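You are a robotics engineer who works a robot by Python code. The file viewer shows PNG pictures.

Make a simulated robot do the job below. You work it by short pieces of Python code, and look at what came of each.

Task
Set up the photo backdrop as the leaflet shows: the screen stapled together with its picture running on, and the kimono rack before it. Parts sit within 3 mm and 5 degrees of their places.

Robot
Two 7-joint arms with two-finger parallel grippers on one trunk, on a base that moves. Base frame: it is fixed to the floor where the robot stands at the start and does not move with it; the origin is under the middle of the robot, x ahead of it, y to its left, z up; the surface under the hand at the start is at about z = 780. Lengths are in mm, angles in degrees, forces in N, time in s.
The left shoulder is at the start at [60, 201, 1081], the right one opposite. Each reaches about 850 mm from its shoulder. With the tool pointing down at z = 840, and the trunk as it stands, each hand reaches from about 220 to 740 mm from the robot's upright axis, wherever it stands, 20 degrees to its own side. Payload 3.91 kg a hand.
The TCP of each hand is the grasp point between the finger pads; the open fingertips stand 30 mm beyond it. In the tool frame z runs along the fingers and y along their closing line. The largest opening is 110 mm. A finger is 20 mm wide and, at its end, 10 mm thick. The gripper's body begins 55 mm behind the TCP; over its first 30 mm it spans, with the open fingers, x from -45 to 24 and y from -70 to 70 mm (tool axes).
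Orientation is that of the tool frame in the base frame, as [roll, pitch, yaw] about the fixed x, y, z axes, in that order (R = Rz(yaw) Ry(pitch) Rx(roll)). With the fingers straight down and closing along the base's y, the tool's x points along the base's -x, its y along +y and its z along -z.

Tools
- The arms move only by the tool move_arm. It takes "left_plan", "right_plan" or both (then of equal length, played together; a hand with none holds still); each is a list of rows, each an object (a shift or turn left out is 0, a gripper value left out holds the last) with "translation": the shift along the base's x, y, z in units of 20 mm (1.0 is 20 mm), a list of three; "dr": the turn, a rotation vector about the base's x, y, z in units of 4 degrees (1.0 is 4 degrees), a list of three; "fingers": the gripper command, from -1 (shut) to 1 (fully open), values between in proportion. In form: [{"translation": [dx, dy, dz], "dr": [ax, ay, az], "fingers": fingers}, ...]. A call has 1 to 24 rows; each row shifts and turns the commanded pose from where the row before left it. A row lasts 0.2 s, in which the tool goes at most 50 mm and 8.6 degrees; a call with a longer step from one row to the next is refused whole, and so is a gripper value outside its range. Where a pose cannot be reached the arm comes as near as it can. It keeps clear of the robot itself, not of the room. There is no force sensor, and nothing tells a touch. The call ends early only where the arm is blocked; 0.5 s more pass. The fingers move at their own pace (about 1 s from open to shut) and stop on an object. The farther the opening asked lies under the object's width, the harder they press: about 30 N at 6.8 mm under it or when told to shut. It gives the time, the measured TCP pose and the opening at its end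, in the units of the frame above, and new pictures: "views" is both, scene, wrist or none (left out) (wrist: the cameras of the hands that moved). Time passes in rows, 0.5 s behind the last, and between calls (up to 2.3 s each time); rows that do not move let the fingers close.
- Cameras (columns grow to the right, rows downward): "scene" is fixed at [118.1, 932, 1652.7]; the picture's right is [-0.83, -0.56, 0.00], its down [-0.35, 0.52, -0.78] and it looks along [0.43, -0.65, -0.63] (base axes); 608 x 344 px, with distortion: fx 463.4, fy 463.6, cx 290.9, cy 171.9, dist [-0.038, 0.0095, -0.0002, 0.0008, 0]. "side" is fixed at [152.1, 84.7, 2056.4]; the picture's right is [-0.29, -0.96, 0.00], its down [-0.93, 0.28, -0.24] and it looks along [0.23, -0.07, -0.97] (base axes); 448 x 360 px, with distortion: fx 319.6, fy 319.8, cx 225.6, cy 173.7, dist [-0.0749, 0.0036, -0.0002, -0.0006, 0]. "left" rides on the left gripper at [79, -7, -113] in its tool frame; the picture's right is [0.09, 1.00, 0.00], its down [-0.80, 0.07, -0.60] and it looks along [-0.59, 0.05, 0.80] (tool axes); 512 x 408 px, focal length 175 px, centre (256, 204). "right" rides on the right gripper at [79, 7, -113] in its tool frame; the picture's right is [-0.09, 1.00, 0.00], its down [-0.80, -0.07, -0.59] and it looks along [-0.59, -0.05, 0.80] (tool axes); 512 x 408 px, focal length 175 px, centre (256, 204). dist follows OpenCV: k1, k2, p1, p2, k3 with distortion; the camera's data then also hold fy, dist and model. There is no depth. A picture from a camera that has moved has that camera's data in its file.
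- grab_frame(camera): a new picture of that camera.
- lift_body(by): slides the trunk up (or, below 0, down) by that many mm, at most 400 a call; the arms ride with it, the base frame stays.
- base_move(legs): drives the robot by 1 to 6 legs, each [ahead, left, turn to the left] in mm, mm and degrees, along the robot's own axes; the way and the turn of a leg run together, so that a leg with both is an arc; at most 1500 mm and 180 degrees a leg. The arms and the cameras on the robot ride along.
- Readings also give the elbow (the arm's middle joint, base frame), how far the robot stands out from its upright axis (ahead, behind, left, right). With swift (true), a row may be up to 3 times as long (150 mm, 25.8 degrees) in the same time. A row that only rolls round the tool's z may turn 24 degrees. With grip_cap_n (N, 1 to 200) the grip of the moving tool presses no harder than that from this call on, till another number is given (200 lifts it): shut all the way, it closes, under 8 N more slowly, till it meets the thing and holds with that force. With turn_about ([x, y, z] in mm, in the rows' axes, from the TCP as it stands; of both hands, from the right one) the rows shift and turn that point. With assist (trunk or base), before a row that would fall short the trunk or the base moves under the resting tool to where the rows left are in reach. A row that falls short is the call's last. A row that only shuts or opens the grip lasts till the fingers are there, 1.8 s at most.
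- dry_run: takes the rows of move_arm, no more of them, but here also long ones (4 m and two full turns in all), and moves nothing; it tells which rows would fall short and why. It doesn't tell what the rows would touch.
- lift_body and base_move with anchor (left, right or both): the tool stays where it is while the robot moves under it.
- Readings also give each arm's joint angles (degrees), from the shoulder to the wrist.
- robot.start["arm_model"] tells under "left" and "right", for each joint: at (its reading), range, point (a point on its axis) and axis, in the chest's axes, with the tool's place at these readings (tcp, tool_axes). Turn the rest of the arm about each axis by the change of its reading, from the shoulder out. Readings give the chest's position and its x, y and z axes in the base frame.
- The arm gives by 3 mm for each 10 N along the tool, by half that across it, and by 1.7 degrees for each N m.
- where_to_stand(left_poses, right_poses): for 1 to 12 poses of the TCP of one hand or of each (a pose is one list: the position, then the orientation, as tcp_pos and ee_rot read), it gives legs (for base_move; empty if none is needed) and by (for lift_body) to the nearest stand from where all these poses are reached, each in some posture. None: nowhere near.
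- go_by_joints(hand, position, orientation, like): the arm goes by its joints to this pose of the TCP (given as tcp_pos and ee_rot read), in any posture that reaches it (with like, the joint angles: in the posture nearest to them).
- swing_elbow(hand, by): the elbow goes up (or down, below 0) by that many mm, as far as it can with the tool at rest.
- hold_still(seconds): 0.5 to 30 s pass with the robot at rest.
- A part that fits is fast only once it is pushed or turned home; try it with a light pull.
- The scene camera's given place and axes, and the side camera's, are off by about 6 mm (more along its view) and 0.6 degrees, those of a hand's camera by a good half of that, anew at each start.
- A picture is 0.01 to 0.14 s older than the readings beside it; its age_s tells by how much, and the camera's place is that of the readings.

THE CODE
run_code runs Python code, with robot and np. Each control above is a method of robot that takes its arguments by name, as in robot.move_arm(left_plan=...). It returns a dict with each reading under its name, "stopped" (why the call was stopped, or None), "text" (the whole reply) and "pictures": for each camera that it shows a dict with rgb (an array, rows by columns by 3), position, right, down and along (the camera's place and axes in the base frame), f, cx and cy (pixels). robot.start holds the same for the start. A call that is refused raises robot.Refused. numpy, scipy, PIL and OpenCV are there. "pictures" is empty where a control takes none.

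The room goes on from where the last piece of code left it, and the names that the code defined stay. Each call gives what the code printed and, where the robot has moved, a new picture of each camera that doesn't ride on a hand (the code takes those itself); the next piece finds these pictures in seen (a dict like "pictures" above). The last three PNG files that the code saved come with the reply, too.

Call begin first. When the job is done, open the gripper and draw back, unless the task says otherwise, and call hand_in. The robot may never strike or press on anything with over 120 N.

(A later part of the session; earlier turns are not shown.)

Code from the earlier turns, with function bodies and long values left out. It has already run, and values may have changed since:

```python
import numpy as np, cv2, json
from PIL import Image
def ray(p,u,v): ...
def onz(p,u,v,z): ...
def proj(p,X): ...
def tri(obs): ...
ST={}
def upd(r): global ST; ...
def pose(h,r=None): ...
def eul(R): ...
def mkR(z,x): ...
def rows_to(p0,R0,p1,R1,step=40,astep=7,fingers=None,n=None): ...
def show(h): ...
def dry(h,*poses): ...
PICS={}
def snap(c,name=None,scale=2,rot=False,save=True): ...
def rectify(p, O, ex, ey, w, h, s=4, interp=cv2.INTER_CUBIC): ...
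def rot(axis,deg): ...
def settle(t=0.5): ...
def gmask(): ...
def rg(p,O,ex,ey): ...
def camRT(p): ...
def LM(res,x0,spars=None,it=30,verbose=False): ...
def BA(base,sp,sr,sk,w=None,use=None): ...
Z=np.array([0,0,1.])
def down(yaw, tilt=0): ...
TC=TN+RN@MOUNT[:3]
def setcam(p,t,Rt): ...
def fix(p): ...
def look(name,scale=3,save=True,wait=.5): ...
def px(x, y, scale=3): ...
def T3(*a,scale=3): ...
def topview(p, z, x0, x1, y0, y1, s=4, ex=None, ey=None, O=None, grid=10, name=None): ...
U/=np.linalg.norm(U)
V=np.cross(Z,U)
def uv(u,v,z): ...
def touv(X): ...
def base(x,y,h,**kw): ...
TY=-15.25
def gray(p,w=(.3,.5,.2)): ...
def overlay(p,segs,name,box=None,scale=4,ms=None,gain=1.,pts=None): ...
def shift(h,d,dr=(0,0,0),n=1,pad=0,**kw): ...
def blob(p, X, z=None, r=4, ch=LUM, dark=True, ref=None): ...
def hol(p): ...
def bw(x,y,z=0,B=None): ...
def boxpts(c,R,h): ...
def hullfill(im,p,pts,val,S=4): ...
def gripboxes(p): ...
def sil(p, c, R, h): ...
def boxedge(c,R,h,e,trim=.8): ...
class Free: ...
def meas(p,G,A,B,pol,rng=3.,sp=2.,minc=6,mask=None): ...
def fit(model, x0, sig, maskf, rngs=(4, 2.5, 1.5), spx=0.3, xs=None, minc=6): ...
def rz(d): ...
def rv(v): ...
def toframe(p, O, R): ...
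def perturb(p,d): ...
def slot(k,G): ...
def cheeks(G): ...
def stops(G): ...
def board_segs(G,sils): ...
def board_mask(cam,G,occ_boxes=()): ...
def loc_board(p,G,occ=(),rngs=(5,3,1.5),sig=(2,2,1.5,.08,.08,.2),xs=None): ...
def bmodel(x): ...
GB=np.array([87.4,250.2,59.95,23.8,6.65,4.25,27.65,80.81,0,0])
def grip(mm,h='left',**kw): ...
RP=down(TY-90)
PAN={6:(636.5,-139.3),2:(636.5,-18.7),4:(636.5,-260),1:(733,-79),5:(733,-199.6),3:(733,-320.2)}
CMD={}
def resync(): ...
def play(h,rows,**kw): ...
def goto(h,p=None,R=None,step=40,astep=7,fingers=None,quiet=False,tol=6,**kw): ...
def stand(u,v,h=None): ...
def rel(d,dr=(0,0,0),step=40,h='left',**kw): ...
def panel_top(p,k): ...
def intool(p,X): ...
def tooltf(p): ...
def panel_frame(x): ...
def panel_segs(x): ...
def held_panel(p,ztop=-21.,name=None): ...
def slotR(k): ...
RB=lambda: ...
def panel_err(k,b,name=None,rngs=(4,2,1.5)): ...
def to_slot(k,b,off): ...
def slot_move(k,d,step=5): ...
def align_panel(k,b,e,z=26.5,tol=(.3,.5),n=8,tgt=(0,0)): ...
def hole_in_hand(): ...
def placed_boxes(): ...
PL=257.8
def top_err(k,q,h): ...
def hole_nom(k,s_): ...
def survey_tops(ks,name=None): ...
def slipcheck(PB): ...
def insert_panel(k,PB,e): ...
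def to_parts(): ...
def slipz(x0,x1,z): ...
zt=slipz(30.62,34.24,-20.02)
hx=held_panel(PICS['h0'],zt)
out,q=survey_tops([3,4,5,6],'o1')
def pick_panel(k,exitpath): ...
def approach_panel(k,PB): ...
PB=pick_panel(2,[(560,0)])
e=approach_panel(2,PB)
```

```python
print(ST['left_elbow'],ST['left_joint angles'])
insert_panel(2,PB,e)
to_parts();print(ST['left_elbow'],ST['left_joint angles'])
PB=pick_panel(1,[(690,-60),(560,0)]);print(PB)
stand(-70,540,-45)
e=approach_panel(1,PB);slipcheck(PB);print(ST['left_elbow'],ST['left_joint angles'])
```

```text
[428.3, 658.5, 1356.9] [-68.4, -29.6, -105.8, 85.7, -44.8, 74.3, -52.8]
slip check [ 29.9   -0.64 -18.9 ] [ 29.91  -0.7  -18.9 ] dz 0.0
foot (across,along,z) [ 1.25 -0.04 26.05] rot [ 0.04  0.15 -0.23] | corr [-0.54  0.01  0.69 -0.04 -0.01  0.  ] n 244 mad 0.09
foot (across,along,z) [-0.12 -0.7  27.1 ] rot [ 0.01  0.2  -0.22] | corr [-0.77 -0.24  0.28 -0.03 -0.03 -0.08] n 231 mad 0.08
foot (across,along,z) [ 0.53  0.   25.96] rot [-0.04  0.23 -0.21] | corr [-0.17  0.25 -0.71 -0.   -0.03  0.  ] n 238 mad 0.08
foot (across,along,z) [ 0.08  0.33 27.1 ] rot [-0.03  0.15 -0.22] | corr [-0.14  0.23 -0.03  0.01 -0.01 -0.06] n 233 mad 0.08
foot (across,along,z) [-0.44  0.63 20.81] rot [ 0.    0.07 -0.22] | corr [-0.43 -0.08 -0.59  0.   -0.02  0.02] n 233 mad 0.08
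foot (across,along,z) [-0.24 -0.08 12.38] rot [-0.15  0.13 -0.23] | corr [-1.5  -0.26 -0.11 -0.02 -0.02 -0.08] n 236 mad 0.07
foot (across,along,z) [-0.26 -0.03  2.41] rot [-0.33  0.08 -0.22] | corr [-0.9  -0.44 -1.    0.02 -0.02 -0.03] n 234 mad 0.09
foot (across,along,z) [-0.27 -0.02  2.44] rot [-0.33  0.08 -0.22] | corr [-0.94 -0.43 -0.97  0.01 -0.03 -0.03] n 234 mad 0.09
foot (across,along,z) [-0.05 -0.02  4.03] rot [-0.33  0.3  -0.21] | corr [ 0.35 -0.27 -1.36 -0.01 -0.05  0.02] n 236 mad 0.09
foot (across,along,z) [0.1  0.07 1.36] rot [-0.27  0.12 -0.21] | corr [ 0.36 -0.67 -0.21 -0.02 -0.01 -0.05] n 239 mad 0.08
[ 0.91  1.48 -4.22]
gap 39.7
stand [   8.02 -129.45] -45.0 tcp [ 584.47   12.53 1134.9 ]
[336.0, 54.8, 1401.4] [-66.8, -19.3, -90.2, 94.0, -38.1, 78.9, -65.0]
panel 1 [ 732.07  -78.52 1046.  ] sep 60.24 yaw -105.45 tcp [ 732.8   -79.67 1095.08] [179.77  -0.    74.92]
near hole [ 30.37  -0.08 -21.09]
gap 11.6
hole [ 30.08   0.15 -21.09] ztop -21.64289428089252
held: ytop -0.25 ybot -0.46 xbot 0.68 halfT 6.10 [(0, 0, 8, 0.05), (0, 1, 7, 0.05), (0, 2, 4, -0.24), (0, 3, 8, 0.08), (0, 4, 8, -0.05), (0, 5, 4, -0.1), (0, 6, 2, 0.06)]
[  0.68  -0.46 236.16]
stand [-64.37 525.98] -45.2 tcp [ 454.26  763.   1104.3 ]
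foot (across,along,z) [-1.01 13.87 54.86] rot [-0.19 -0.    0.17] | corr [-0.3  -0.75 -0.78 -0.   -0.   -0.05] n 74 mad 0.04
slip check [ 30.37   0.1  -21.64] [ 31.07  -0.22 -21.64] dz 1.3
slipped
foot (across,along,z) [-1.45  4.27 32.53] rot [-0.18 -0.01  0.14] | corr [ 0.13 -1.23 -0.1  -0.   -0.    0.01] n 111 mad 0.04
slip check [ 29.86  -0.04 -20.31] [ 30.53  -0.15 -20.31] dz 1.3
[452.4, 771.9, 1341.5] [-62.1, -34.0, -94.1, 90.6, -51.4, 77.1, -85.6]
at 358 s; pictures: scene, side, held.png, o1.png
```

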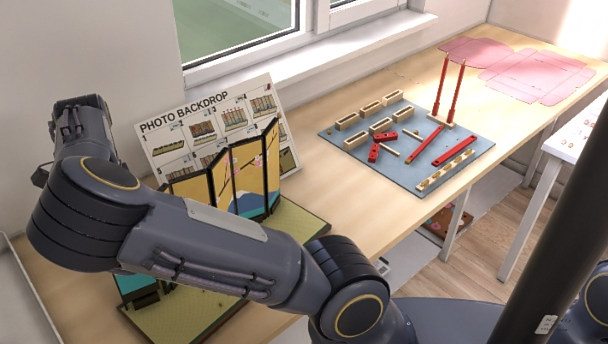

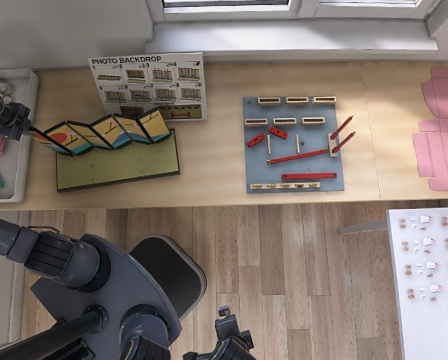

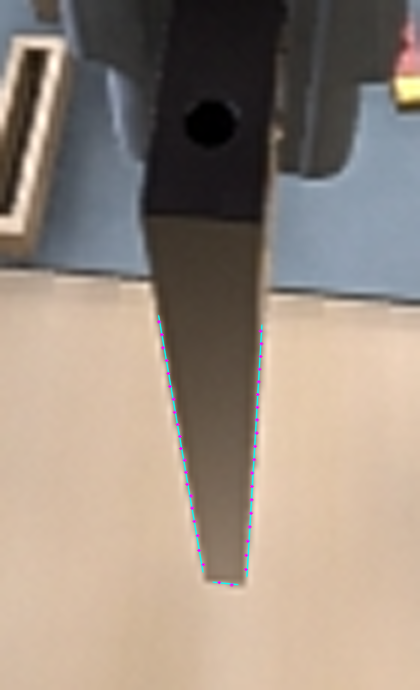

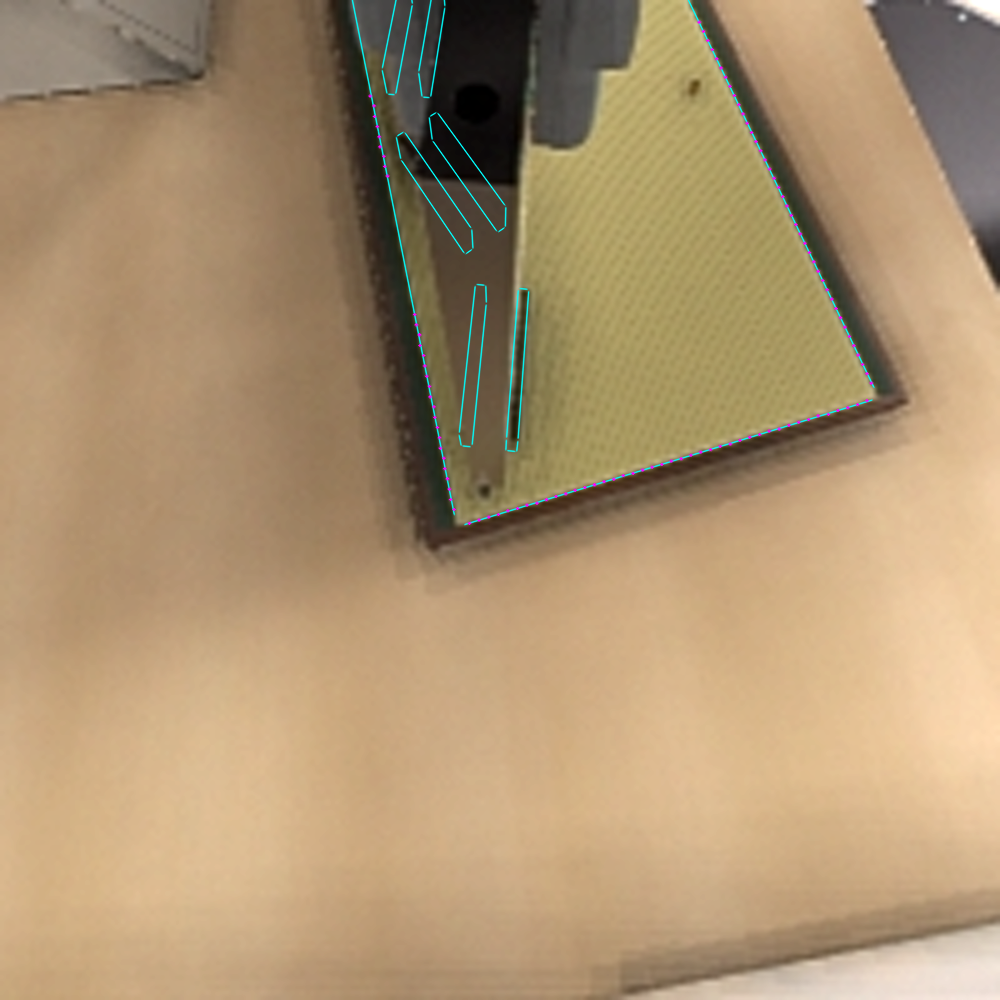

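```python
PICS['h0']=PICS['pp'];PB[2]+=.5;e[2]-=.5
insert_panel(1,PB,e)
goto('left',bw(100,161,305),down(-8,0),fingers=1)
out,q=survey_tops([1,2,3],'o1');print(np.linalg.norm(out[1,-1]-out[2,1]),np.linalg.norm(out[2,-1]-out[3,1]))
r=upd(robot.swing_elbow(hand='left',by=60));print(r['text']);resync()
```

```text
slip check [ 29.78  -0.01 -19.81] [ 30.23  -0.1  -19.81] dz 0.8
foot (across,along,z) [-0.14  0.29 26.27] rot [-0.24 -0.02  0.16] | corr [ 0.18 -0.57 -0.5   0.01 -0.01 -0.02] n 117 mad 0.04
foot (across,along,z) [ 0.41  0.32 20.34] rot [-0.29 -0.    0.15] | corr [-0.9  -0.58 -0.31  0.01  0.    0.06] n 119 mad 0.05
foot (across,along,z) [ 0.11  0.17 11.41] rot [-0.28  0.11  0.11] | corr [ 0.47 -1.24 -0.59  0.   -0.01 -0.02] n 121 mad 0.04
foot (across,along,z) [0.12 0.26 4.03] rot [-0.34  0.12  0.09] | corr [-0.97 -0.48  0.43 -0.01  0.02 -0.02] n 126 mad 0.03
foot (across,along,z) [ 0.08  0.42 -1.64] rot [-0.06  0.01  0.12] | corr [-0.23 -0.31 -0.38  0.01  0.   -0.05] n 127 mad 0.04
[ 0.28  0.4  -2.95]
gap 39.8
left [ 743.8  560.3 1100.8] [179.9  -0.3 172. ] gap 109.9 J [ -84  -24 -118   80  -38   76   19] t 372.6
corr [-1.86  0.56 -0.32  0.02  0.    0.05] 118 0.06
1 1 [-1.23  0.77  0.  ]
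1 -1 [-0.68 -0.25  0.  ]
2 1 [-1.52  0.5   0.  ]
2 -1 [-1.32  0.42  0.  ]
3 1 [-0.43 -1.57  0.  ]
3 -1 [-0.35 -1.51  0.  ]
24.120955386978107 25.326921178714805
time: 374.2
left_tcp_pos: [743.5, 560.2, 1101.0]
left_ee_rot: [179.9, -0.2, 171.9]
left_finger_gap: 109.9
left_joint angles: [-100.5, -17.2, -145.0, 80.6, -24.8, 71.4, 10.8]
left_elbow: [462.9, 654.6, 1402.5]
left hand out of reach, approached as far as the arm can: row 1
right_tcp_pos: [-47.4, 126.1, 1232.8]
right_ee_rot: [-179.9, 0.3, 89.5]
right_finger_gap: 110.1
right_joint angles: [-11.9, -14.6, -6.9, 106.3, -22.0, 89.8, 35.6]
right_elbow: [-233.0, 381.7, 1436.7]
trunk travel left (down, up): [-580.0, 10.0]
robot x, y, heading: [76.2, 524.2, -60.5]
stands out: [361.0, 287.0, 655.0, 394.0]
chest position: [73.8, 524.3, 1135.4]
chest axes: [[0.4919, -0.8706, -0.0008], [0.8706, 0.4919, -0.0005], [0.0008, -0.0005, 1.0]]
at 374 s; pictures: scene, side, o1.png
```

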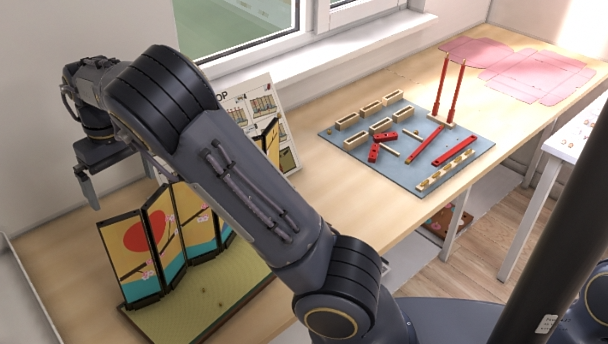

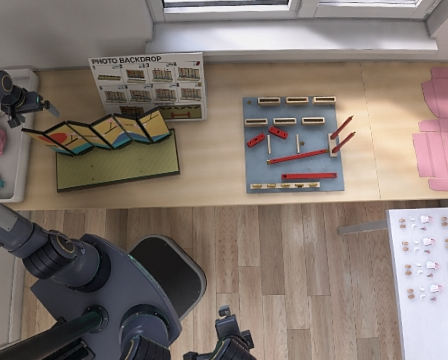

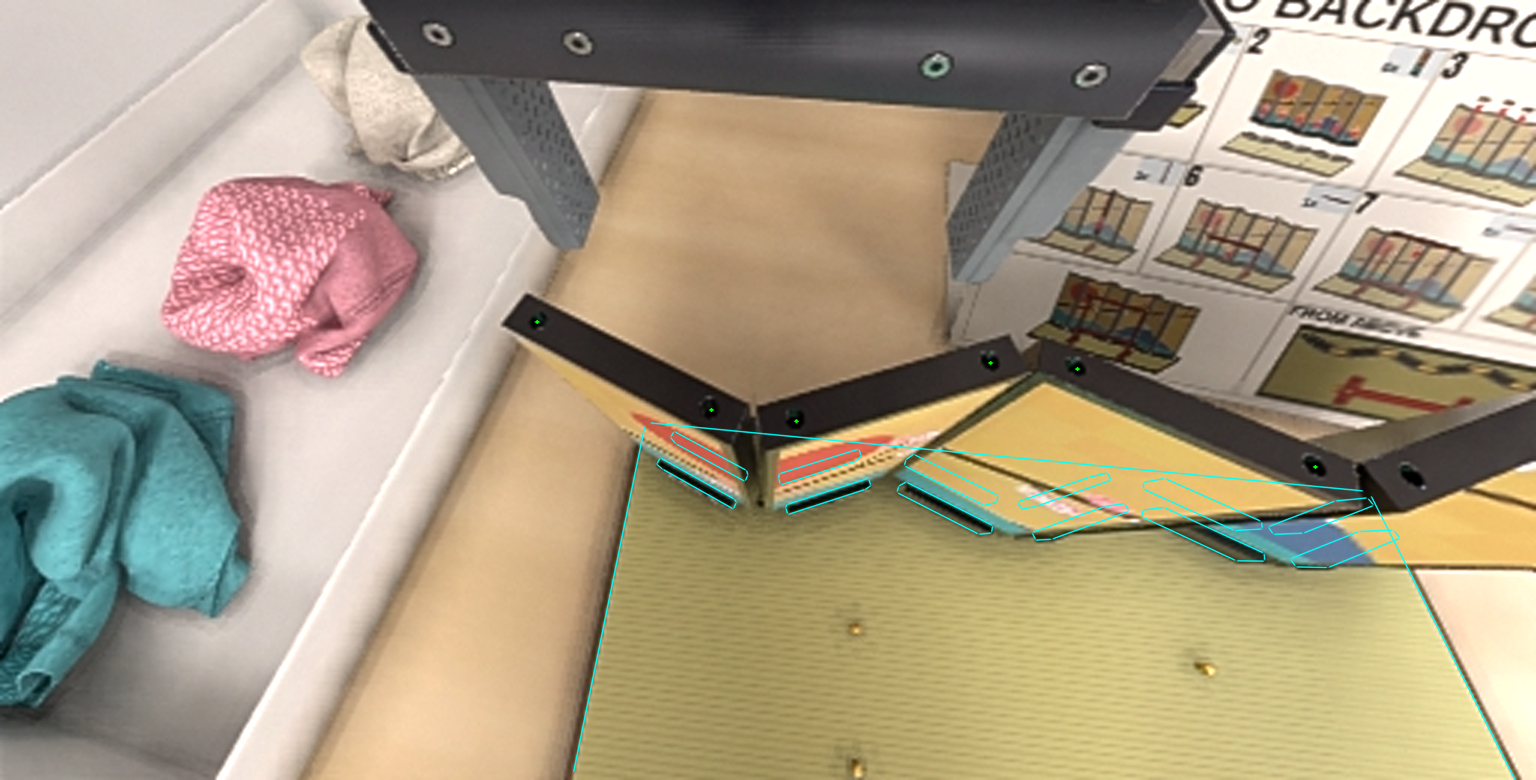

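```python
goto('left',bw(40,100,400),down(-8,0))
def joints(p,R,like):
    r=upd(robot.go_by_joints(hand='left',position=[float(a) for a in p],orientation=[float(a) for a in eul(R)],like=like));resync();show('left');print(r['stopped'],ST['left_elbow'])
joints(bw(20,40,410),down(-8,0),[15,10,-25,90,-10,75,0])
stand(-140,430,-45)
goto('left',bw(-100,0,290),down(-8,45));p=look('f1',save=False)
q,inf=loc_board(p,GB,placed_boxes())
ims=[]
for k in range(1,7):
    c,Rs=slot(k,GB);ims.append(rectify(q,c-Rs[:,0]*6+Rs[:,1]*41+Z*262,-Rs[:,1],-Z,82,266,3))
Image.fromarray(np.hstack(ims)).save('o1.png')
```

```text
left [ 677.5  506.7 1196.6] [-179.9    0.4  172.1] gap 109.9 J [ -89   -4 -124   84  -20   82   17] t 376.1
left [ 647.4  450.8 1207.1] [179.8  -0.1 172. ] gap 109.9 J [-10   3 -40  85 -16  82  23] t 379.3
None [382.2, 612.1, 1454.0]
stand [-139.65  426.07] -45.2 tcp [ 430.11  509.32 1206.6 ]
left [ 526.4  427.5 1085.6] [-179.8   45.   171.9] gap 109.9 J [   3  -13  -30  139 -106   29  102] t 382.8
at 383 s; pictures: scene, side, o1.png
```

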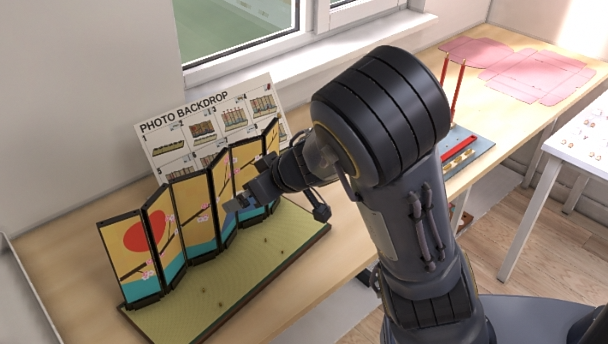

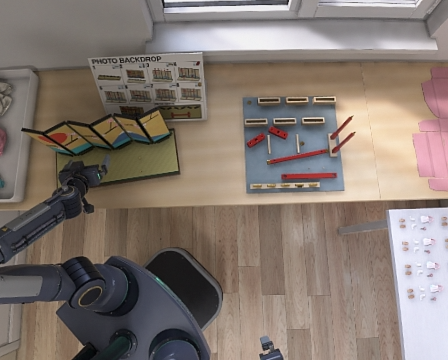

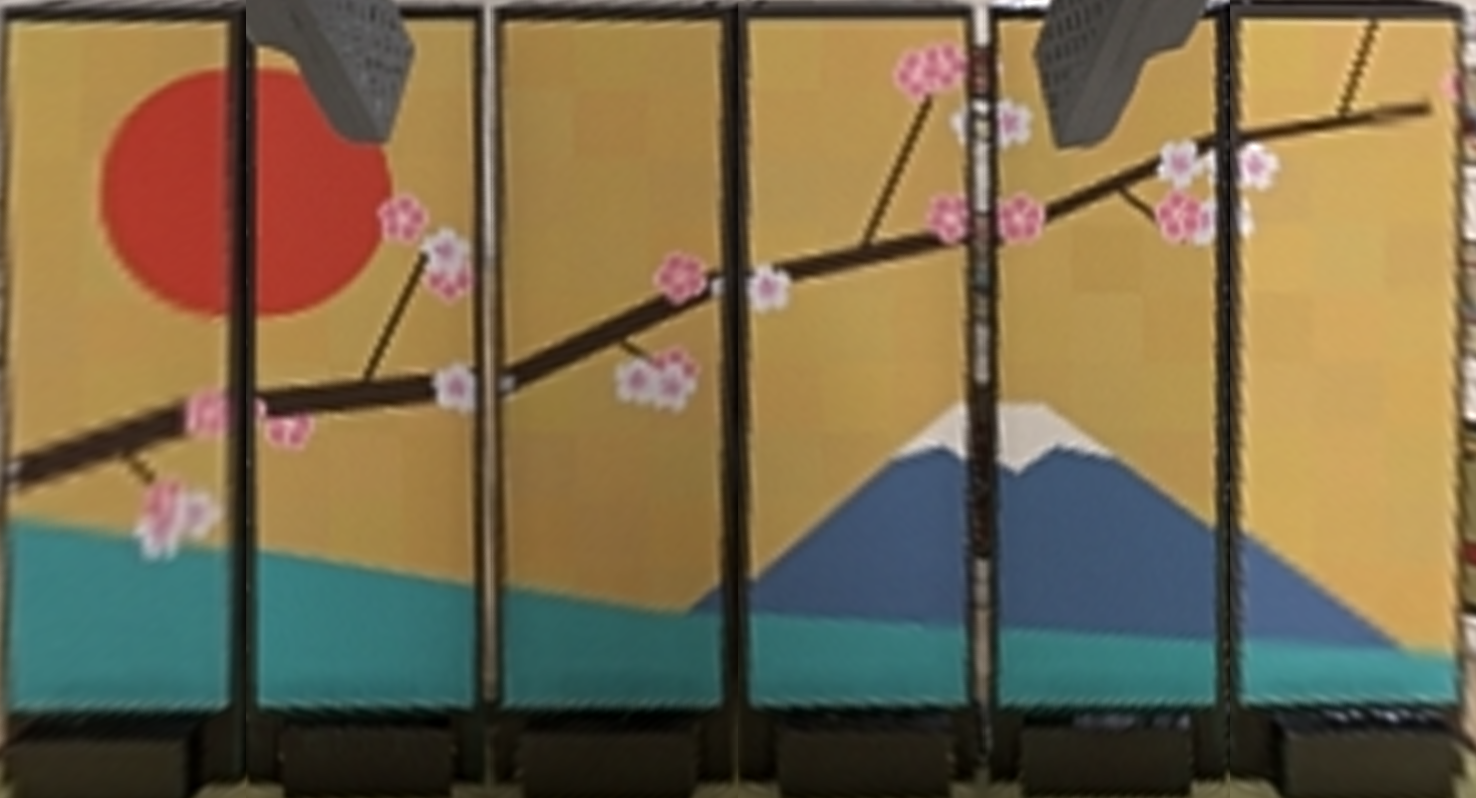

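```python
goto('left',bw(-70,0,340),down(-8,0))
pr=snap('right','rr',save=False)
im=topview(pr,0,-1300,500,-1100,1300,s=.5,ex=U,grid=200,name='o1')
```

```text
left [ 555.6  422.1 1137.2] [-179.9    0.   171.9] gap 109.9 J [ -3   3 -44  96 -14  69  15] t 385.2
at 385 s; pictures: scene, side, o1.png
```

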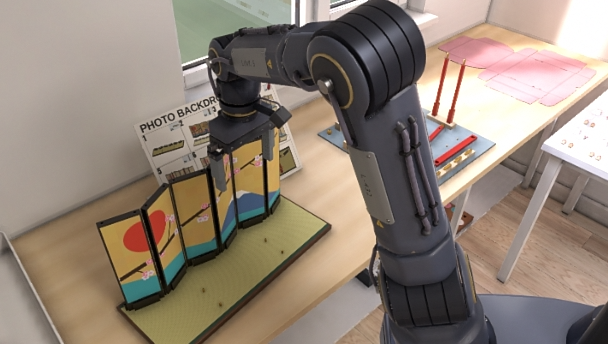

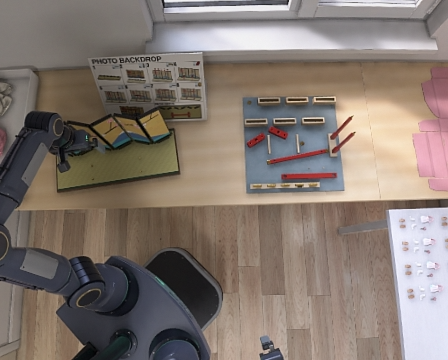

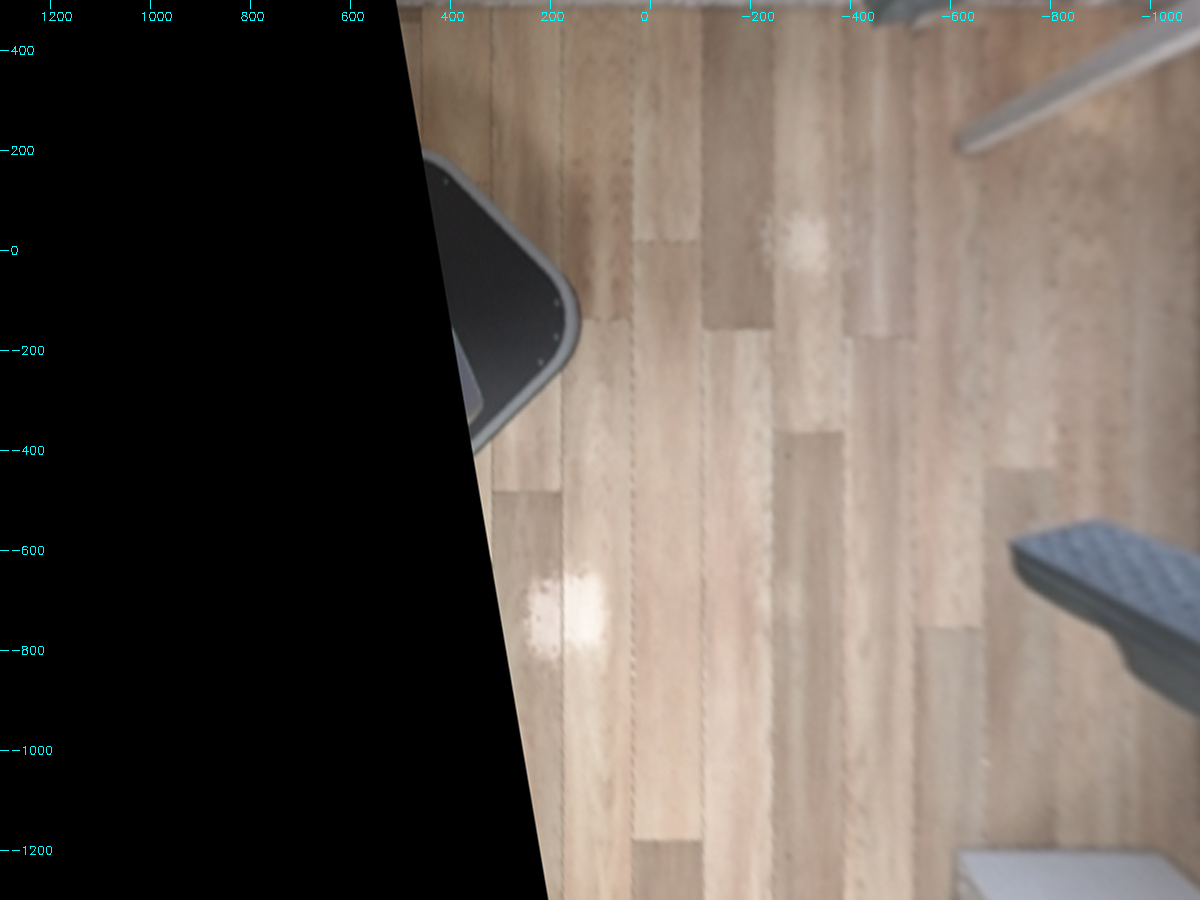

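```python
stand(-200,-140,-45)
goto('left',uv(400,-90,1000),down(TY,0))
goto('left',uv(400,-90,870),down(TY,0));p=look('st0')
goto('left',uv(400,-40,850),down(TY,35));p=look('st1')
goto('left',uv(365,-90,860),down(TY-90,0));p=look('st2')
```

```text
stand [-209.85 -129.43] -46.5 tcp [ 363.66  -19.25 1135.9 ]
left [ 363.1 -192.1  999.3] [-179.8    0.   164.7] gap 109.9 J [  7  27 -38  98   1  48   6] t 390.1
left [ 363.2 -193.2  867.1] [-179.8    0.   164.7] gap 109.9 J [ 19  43 -29  98   9  30   0] t 391.4
left [ 375.8 -144.2  849.8] [179.9  35.2 164.5] gap 109.9 J [ 34  42 -18 120   2 -31  -3] t 393.3
left [ 329.7 -185.1  859.7] [-179.8   -0.3   74.8] gap 109.9 J [ 44  38   6 105 -41  30 -48] t 396.9
at 397 s; pictures: scene, side, st0.png, st1.png, st2.png
```

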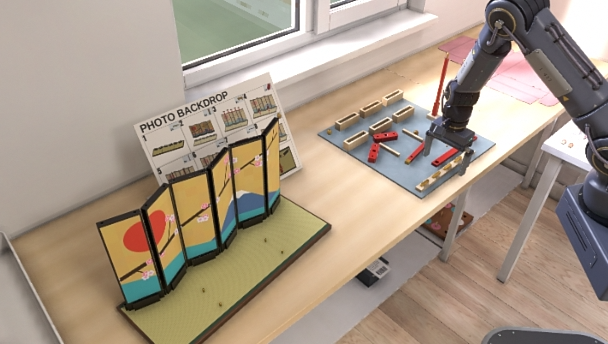

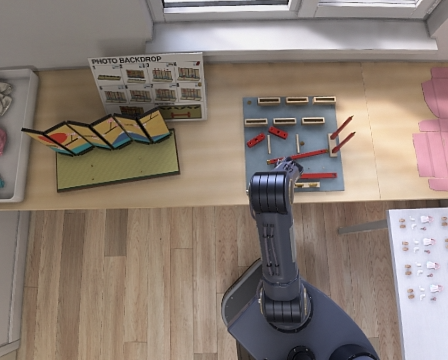

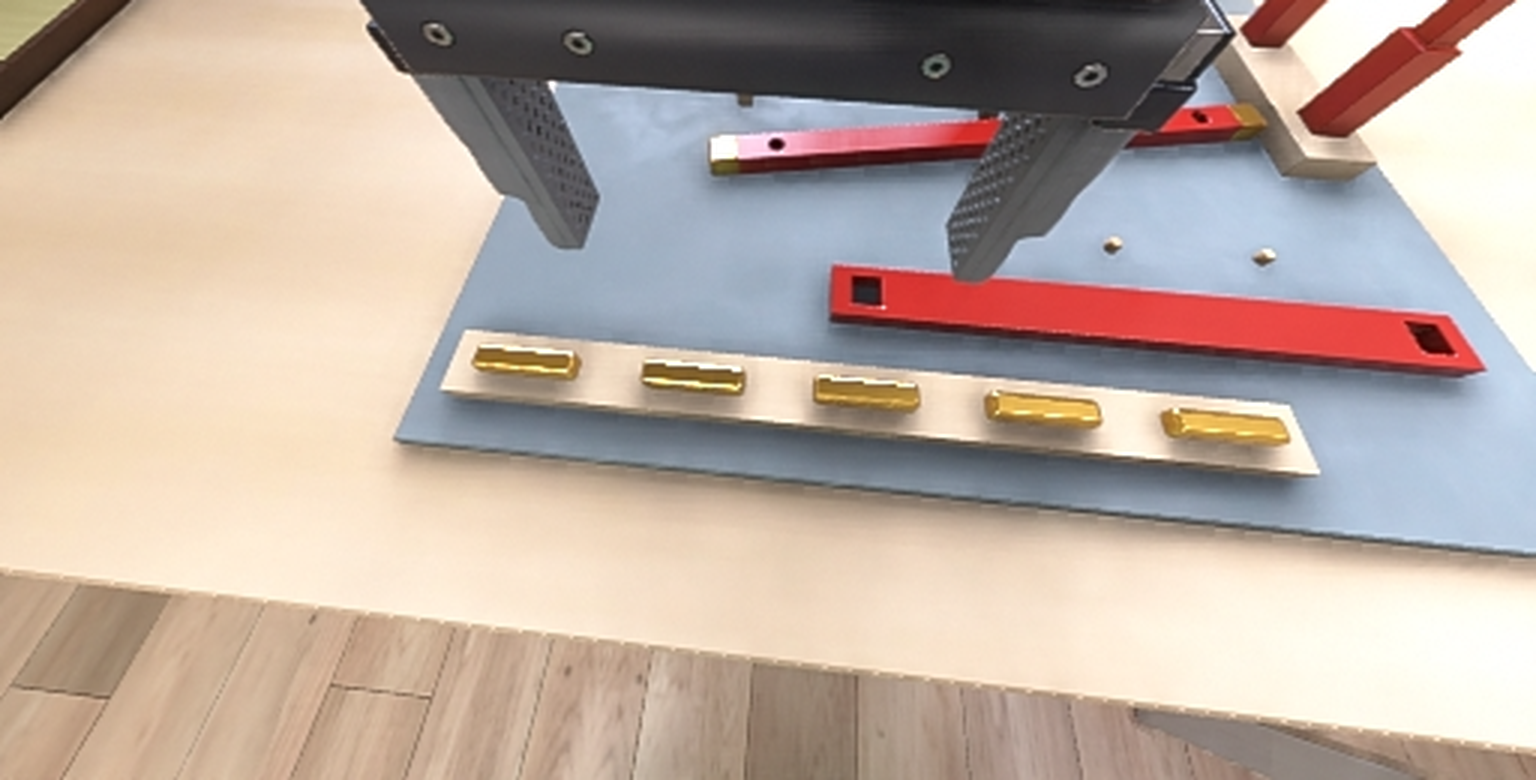

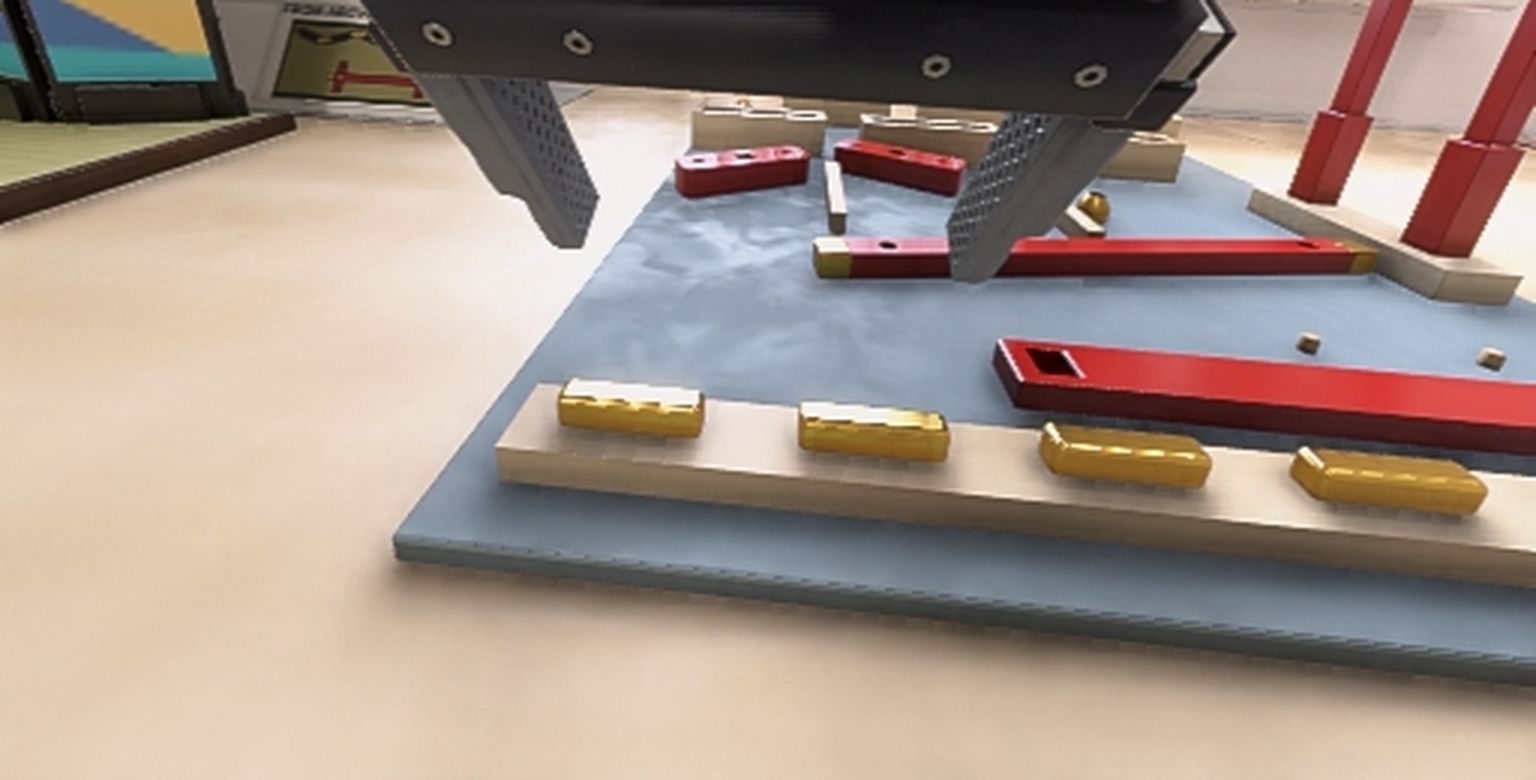

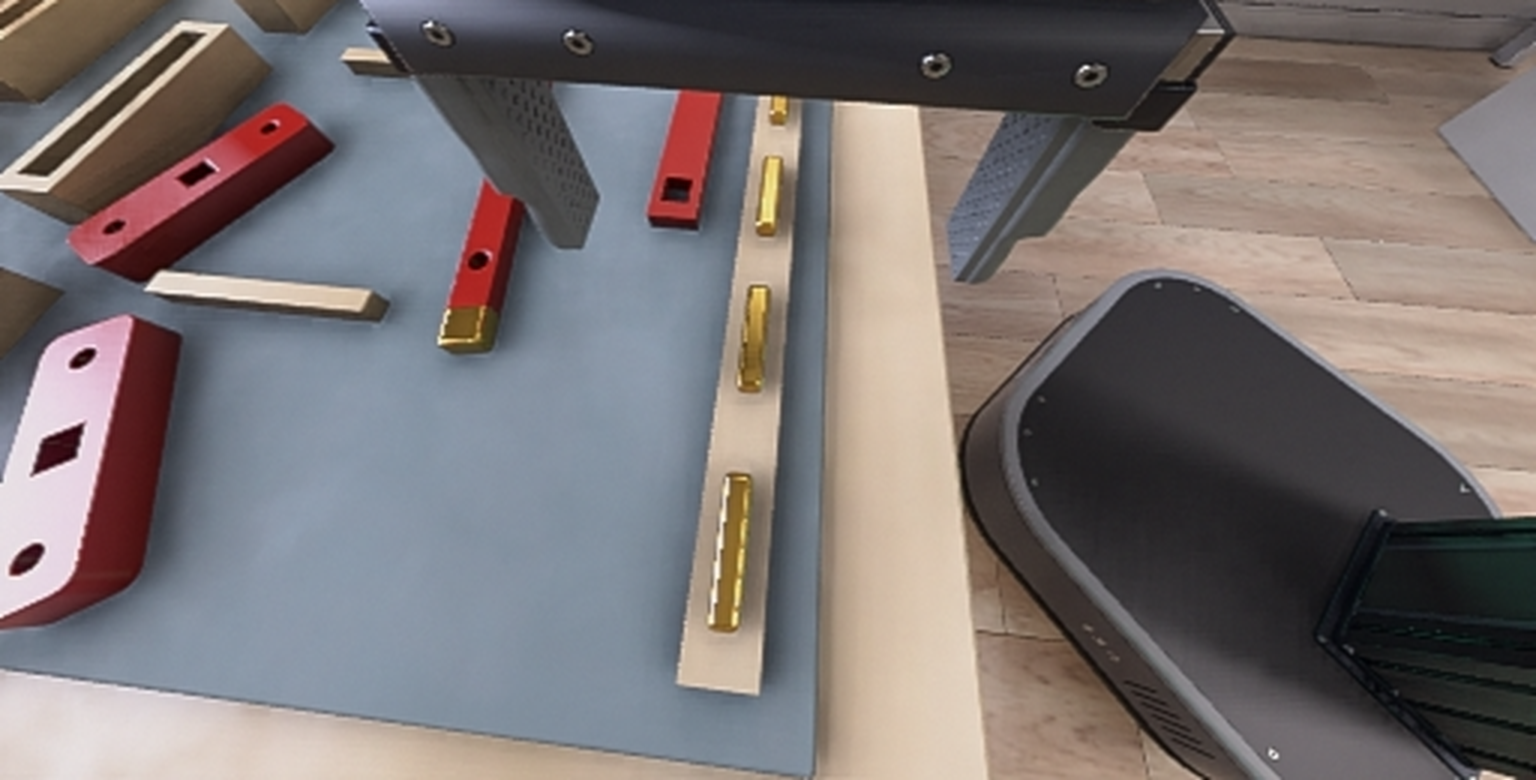

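```python
for nm,obs in dict(matc=(('st0',394,436),('st1',393,539),('st2',813,773)),strip_fl=(('st0',441,389),('st1',496,446),('st2',759,695)),strip_bl=(('st0',466,330),('st1',538,383),('st2',677,684)),
   bar_c=(('st0',832,266),('st1',1001,339),('st2',647,216)),bar_f=(('st0',830,315),('st1',1019,380),('st2',697,220)),top_h=(('st0',776,144),('st1',887,244),('st2',479,260))).items():
    X,er_=T3(*obs);print(nm,touv(X),er_)
a=topview(PICS['st0'],804,335,385,-130,20,s=9,ex=U)
b=topview(PICS['st2'],804,335,385,-130,20,s=9,ex=U)
c=rectify(PICS['st1'],uv(356,20,820),-V,-Z,150,45,9).copy()
for z in range(780,820,10): cv2.line(c,(0,(820-z)*9),(30,(820-z)*9),(0,255,255),1);cv2.putText(c,str(z),(32,(820-z)*9),0,.4,(0,255,255),1)
Image.fromarray(np.vstack([a,b,c])).save('o1.png')
```

```text
matc [342.84  29.01 787.17] [0.69, 0.44, 0.29]
strip_fl [357.11  14.8  797.62] [0.19, 0.4, 0.35]
strip_bl [376.88  14.92 797.83] [0.16, 0.26, 0.21]
bar_c [ 414.26 -113.93  797.39] [0.35, 1.16, 0.93]
bar_f [ 394.53 -113.01  798.22] [0.4, 0.3, 0.39]
top_h [469.72 -87.33 800.32] [0.09, 0.1, 0.15]
at 397 s; pictures: o1.png
```

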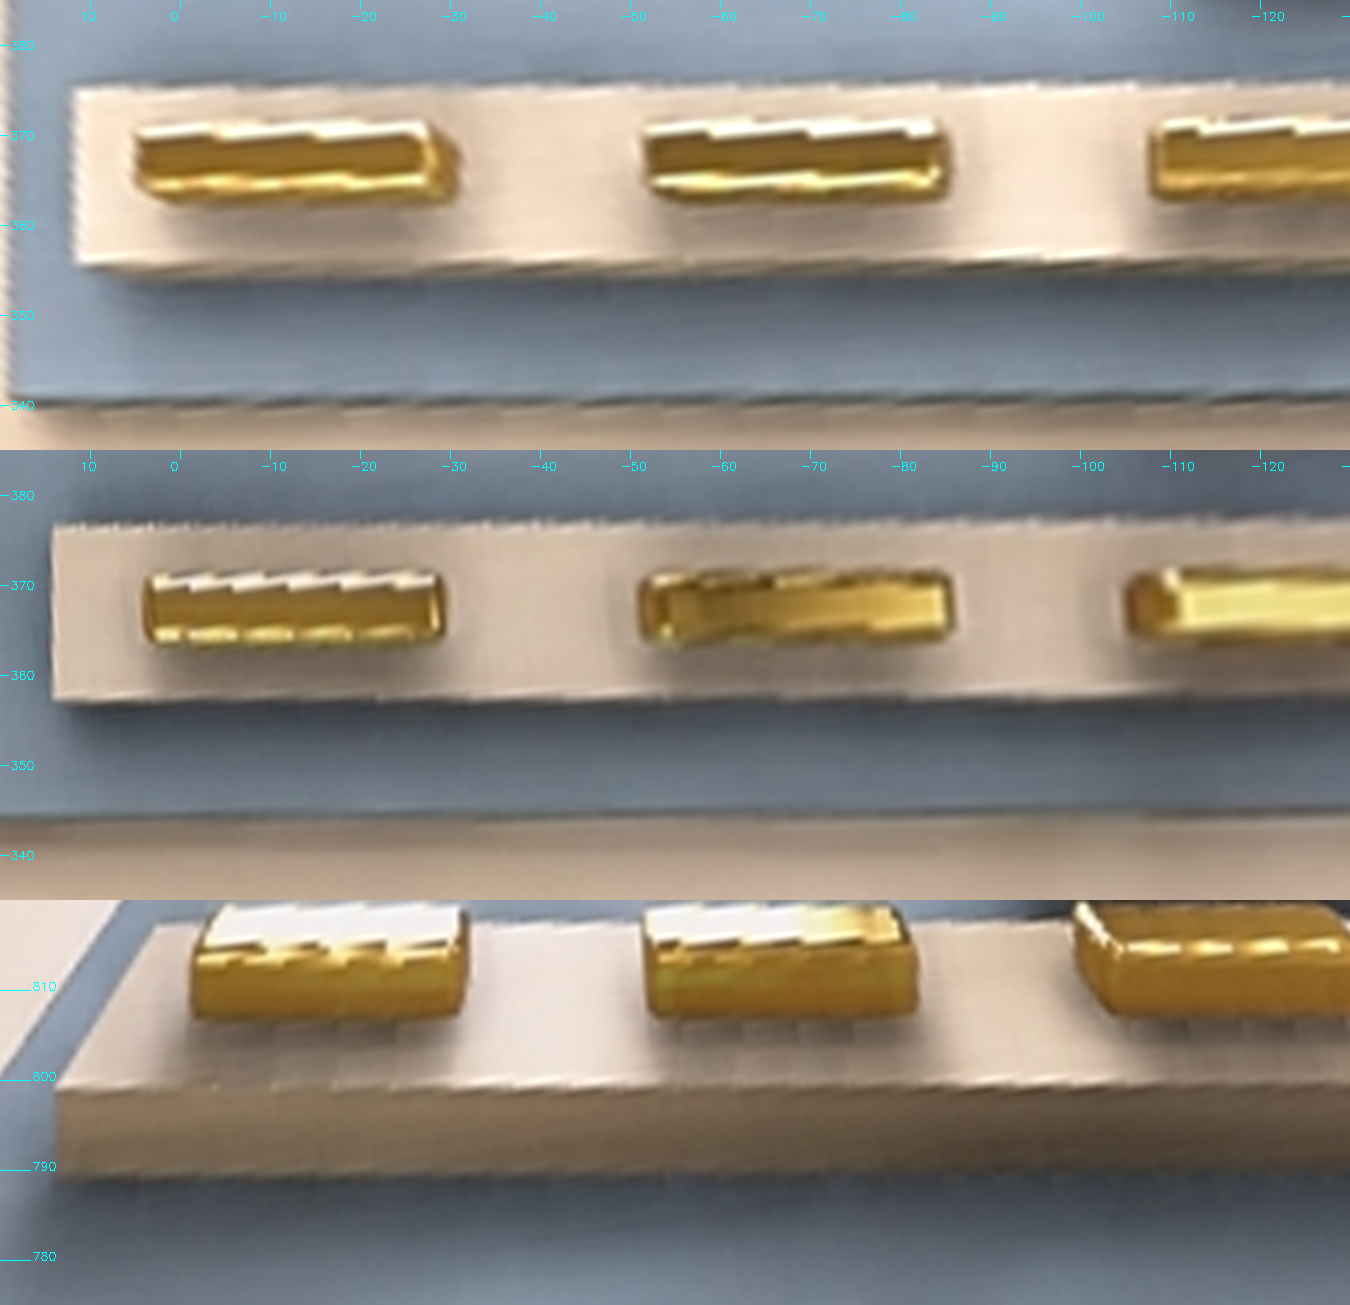

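```python
STV=[-12.8,-68.5,-124.5,-180.5,-236.5]
RS=down(TY)
def staple_pos(p,v0,name=None):
    s=6;im=topview(p,803,353,381,v0-24,v0+24,s=s,ex=U,grid=0).astype(float)
    sat=(im[...,0]-im[...,2])/(im[...,0]+1);m=(sat>.42).astype(np.uint8)
    m=cv2.morphologyEx(m,cv2.MORPH_OPEN,np.ones((3,3)));pts=cv2.findNonZero(m)[:,0]
    x0,x1=np.percentile(pts[:,0],[.3,99.7]);y0,y1=np.percentile(pts[:,1],[.5,99.5])
    if name: Image.fromarray(np.hstack([im.astype(np.uint8),np.dstack([m*255]*3)])).save(name+'.png')
    print('staple u',381-(y0+y1+1)/2/s,'v',v0+24-(x0+x1+1)/2/s,'size',(x1-x0)/s,(y1-y0)/s,'tcp',touv(p['T'][0]))
    return uv(381-(y0+y1+1)/2/s,v0+24-(x0+x1+1)/2/s,803)
goto('left',uv(367,STV[0],875),RS,fingers=44/55-1);goto('left',uv(367,STV[0],845),RS)
p=look('sa');X=staple_pos(p,STV[0],'o1')
```

```text
left [ 349.6 -108.2  876.2] [-179.9   -0.2  164.7] gap 44.4 J [ 40  33 -12 106 -13  26   8] t 400.4
left [ 349.  -108.3  844.9] [-180.    -0.1  164.5] gap 44.4 J [ 41  38 -12 105 -13  23   7] t 401.2
staple u 364.5 v -12.55 size 32.333333333333336 8.833333333333334 tcp [365.69 -13.17 844.29]
at 402 s; pictures: scene, side, sa.png, o1.png
```

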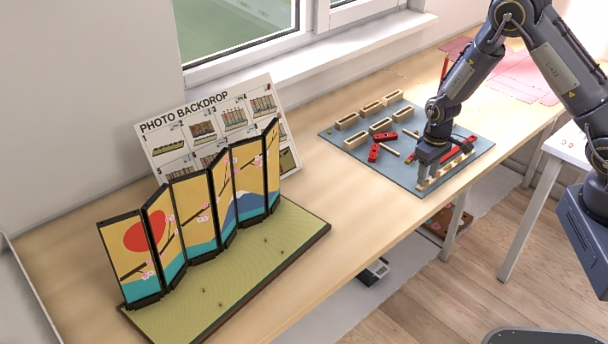

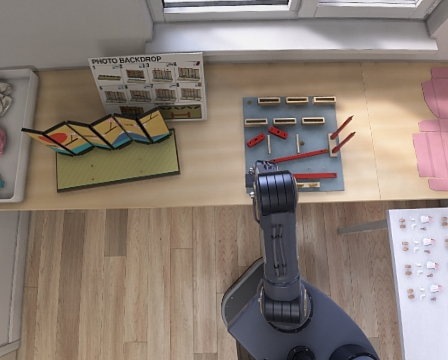

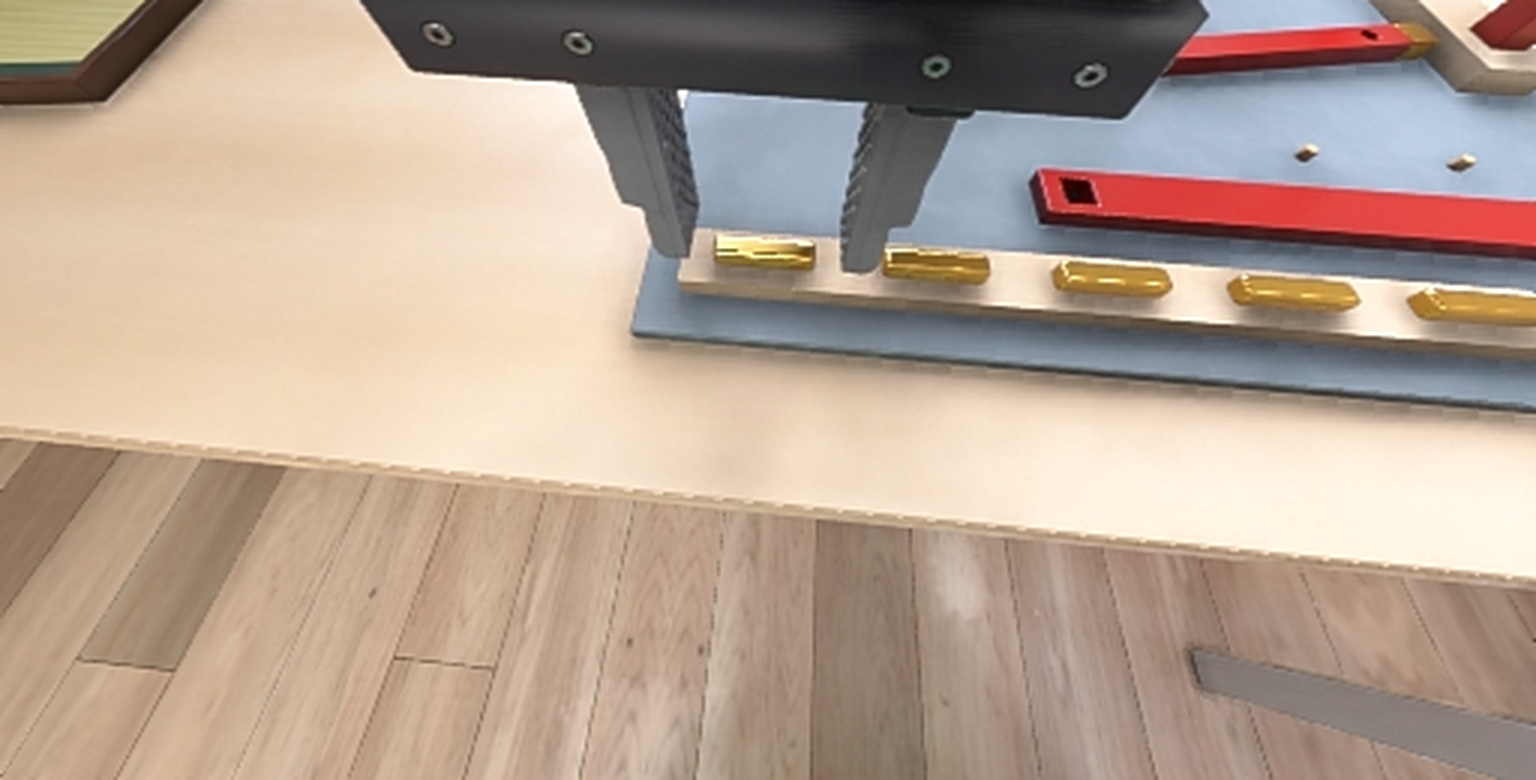

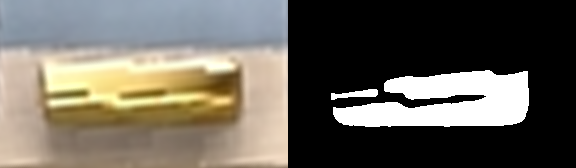

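```python
def crop(p,name,box=(216,140,296,205),scale=12,gain=1.,segs=[],pts=None): return overlay(p,segs,name,box=box,scale=scale,gain=gain,pts=pts)
def take_staple(i):
    p=PICS['sa'];X=staple_pos(p,STV[i]);d=X+U*1-p['T'][0];d[2]=830-p['T'][0][2]
    assert np.linalg.norm(d[:2])<4
    rel(d,step=5)
    for k in range(3):
        p=look('sb',save=False);X=staple_pos(p,STV[i]);d=X+U*1-p['T'][0];d[2]=830-p['T'][0][2]
        if abs(d@V)<.8 and abs(d[2])<.8 and abs(d@U)<2: break
        rel(d*.8)
    grip(0);p=look('sc',save=False);print(touv(p['T'][0]));assert 30<ST['left_finger_gap']<34
    rel([0,0,16],step=4);rel([0,0,25],step=15);p=look('sd',save=False)
    Image.fromarray(np.hstack([crop(PICS[n],None,scale=7) for n in('sb','sc','sd')])).save('o1.png')
take_staple(0)
```

```text
staple u 364.5 v -12.55 size 32.333333333333336 8.833333333333334 tcp [365.69 -13.17 844.29]
staple u 365.0 v -13.05 size 33.333333333333336 9.5 tcp [365.98 -12.59 830.5 ]
gap 33.0
[365.64 -12.15 830.62]
at 407 s; pictures: scene, side, o1.png
```

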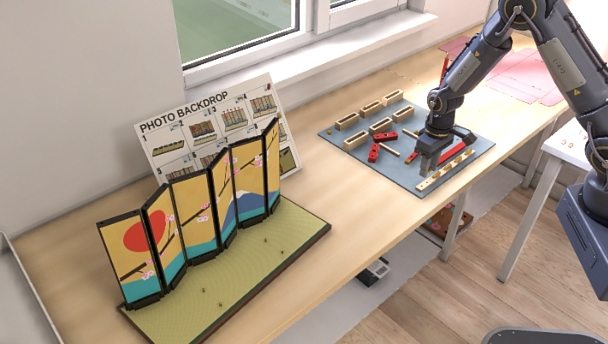

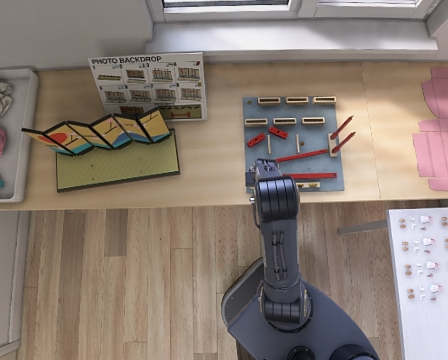

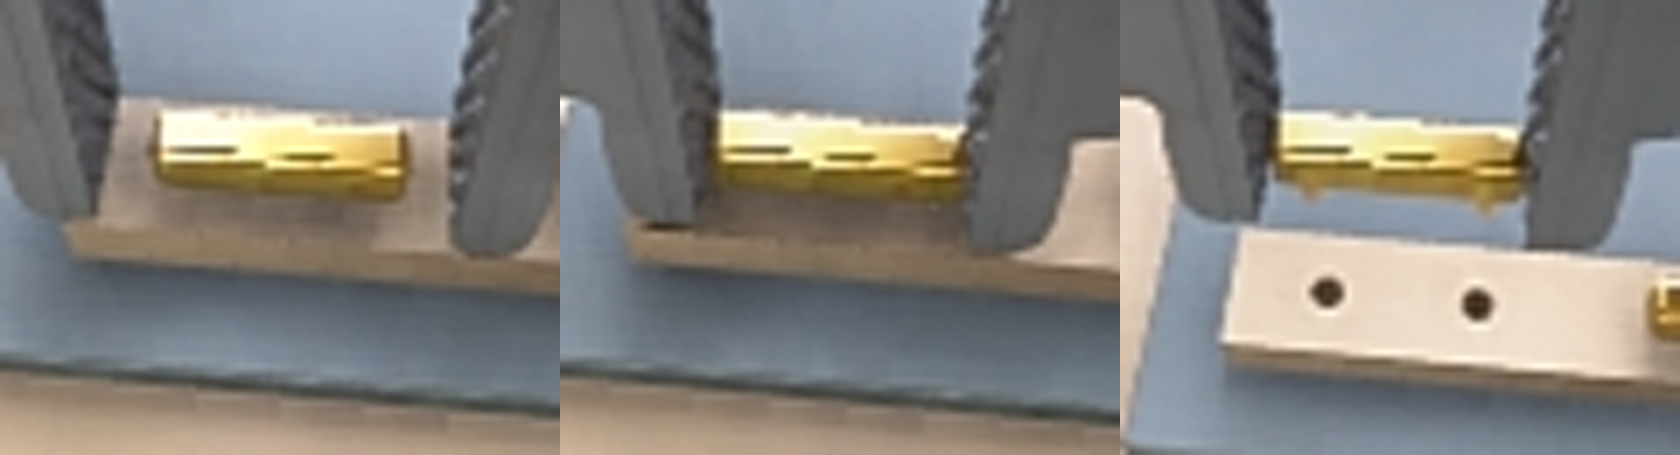

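```python
p=PICS['sd']
h=[blob(p,uv(366,STV[0]+s_*12,798),r=4) for s_ in(1,-1)];print([touv(a) for a in h],np.linalg.norm(h[0]-h[1]),touv(p['T'][0]))
q=tooltf(p)
im=rectify(q,[0.5,25,5],[0,-1,0],[0,0,1],50,50,20).copy()
for z in range(10,55,5): cv2.line(im,(0,(z-5)*20),(30,(z-5)*20),(0,255,255),1);cv2.putText(im,str(z),(32,(z-5)*20),0,.5,(0,255,255),1)
for y in(-12,0,12): cv2.line(im,((25-y)*20,900),((25-y)*20,1000),(0,255,255),1)
Image.fromarray(im).save('o1.png')
a=topview(PICS['sd'],798,340,385,-60,20,s=12,ex=U);b=topview(PICS['sc'],798,340,385,-60,20,s=12,ex=U)
Image.fromarray(np.vstack([a,b])).save('o2.png')
```

```text
[array([366.6 ,  -0.64, 798.  ]), array([366.69, -24.97, 798.  ])] 24.330052380315287 [366.53 -12.02 871.51]
at 407 s; pictures: o1.png, o2.png
```

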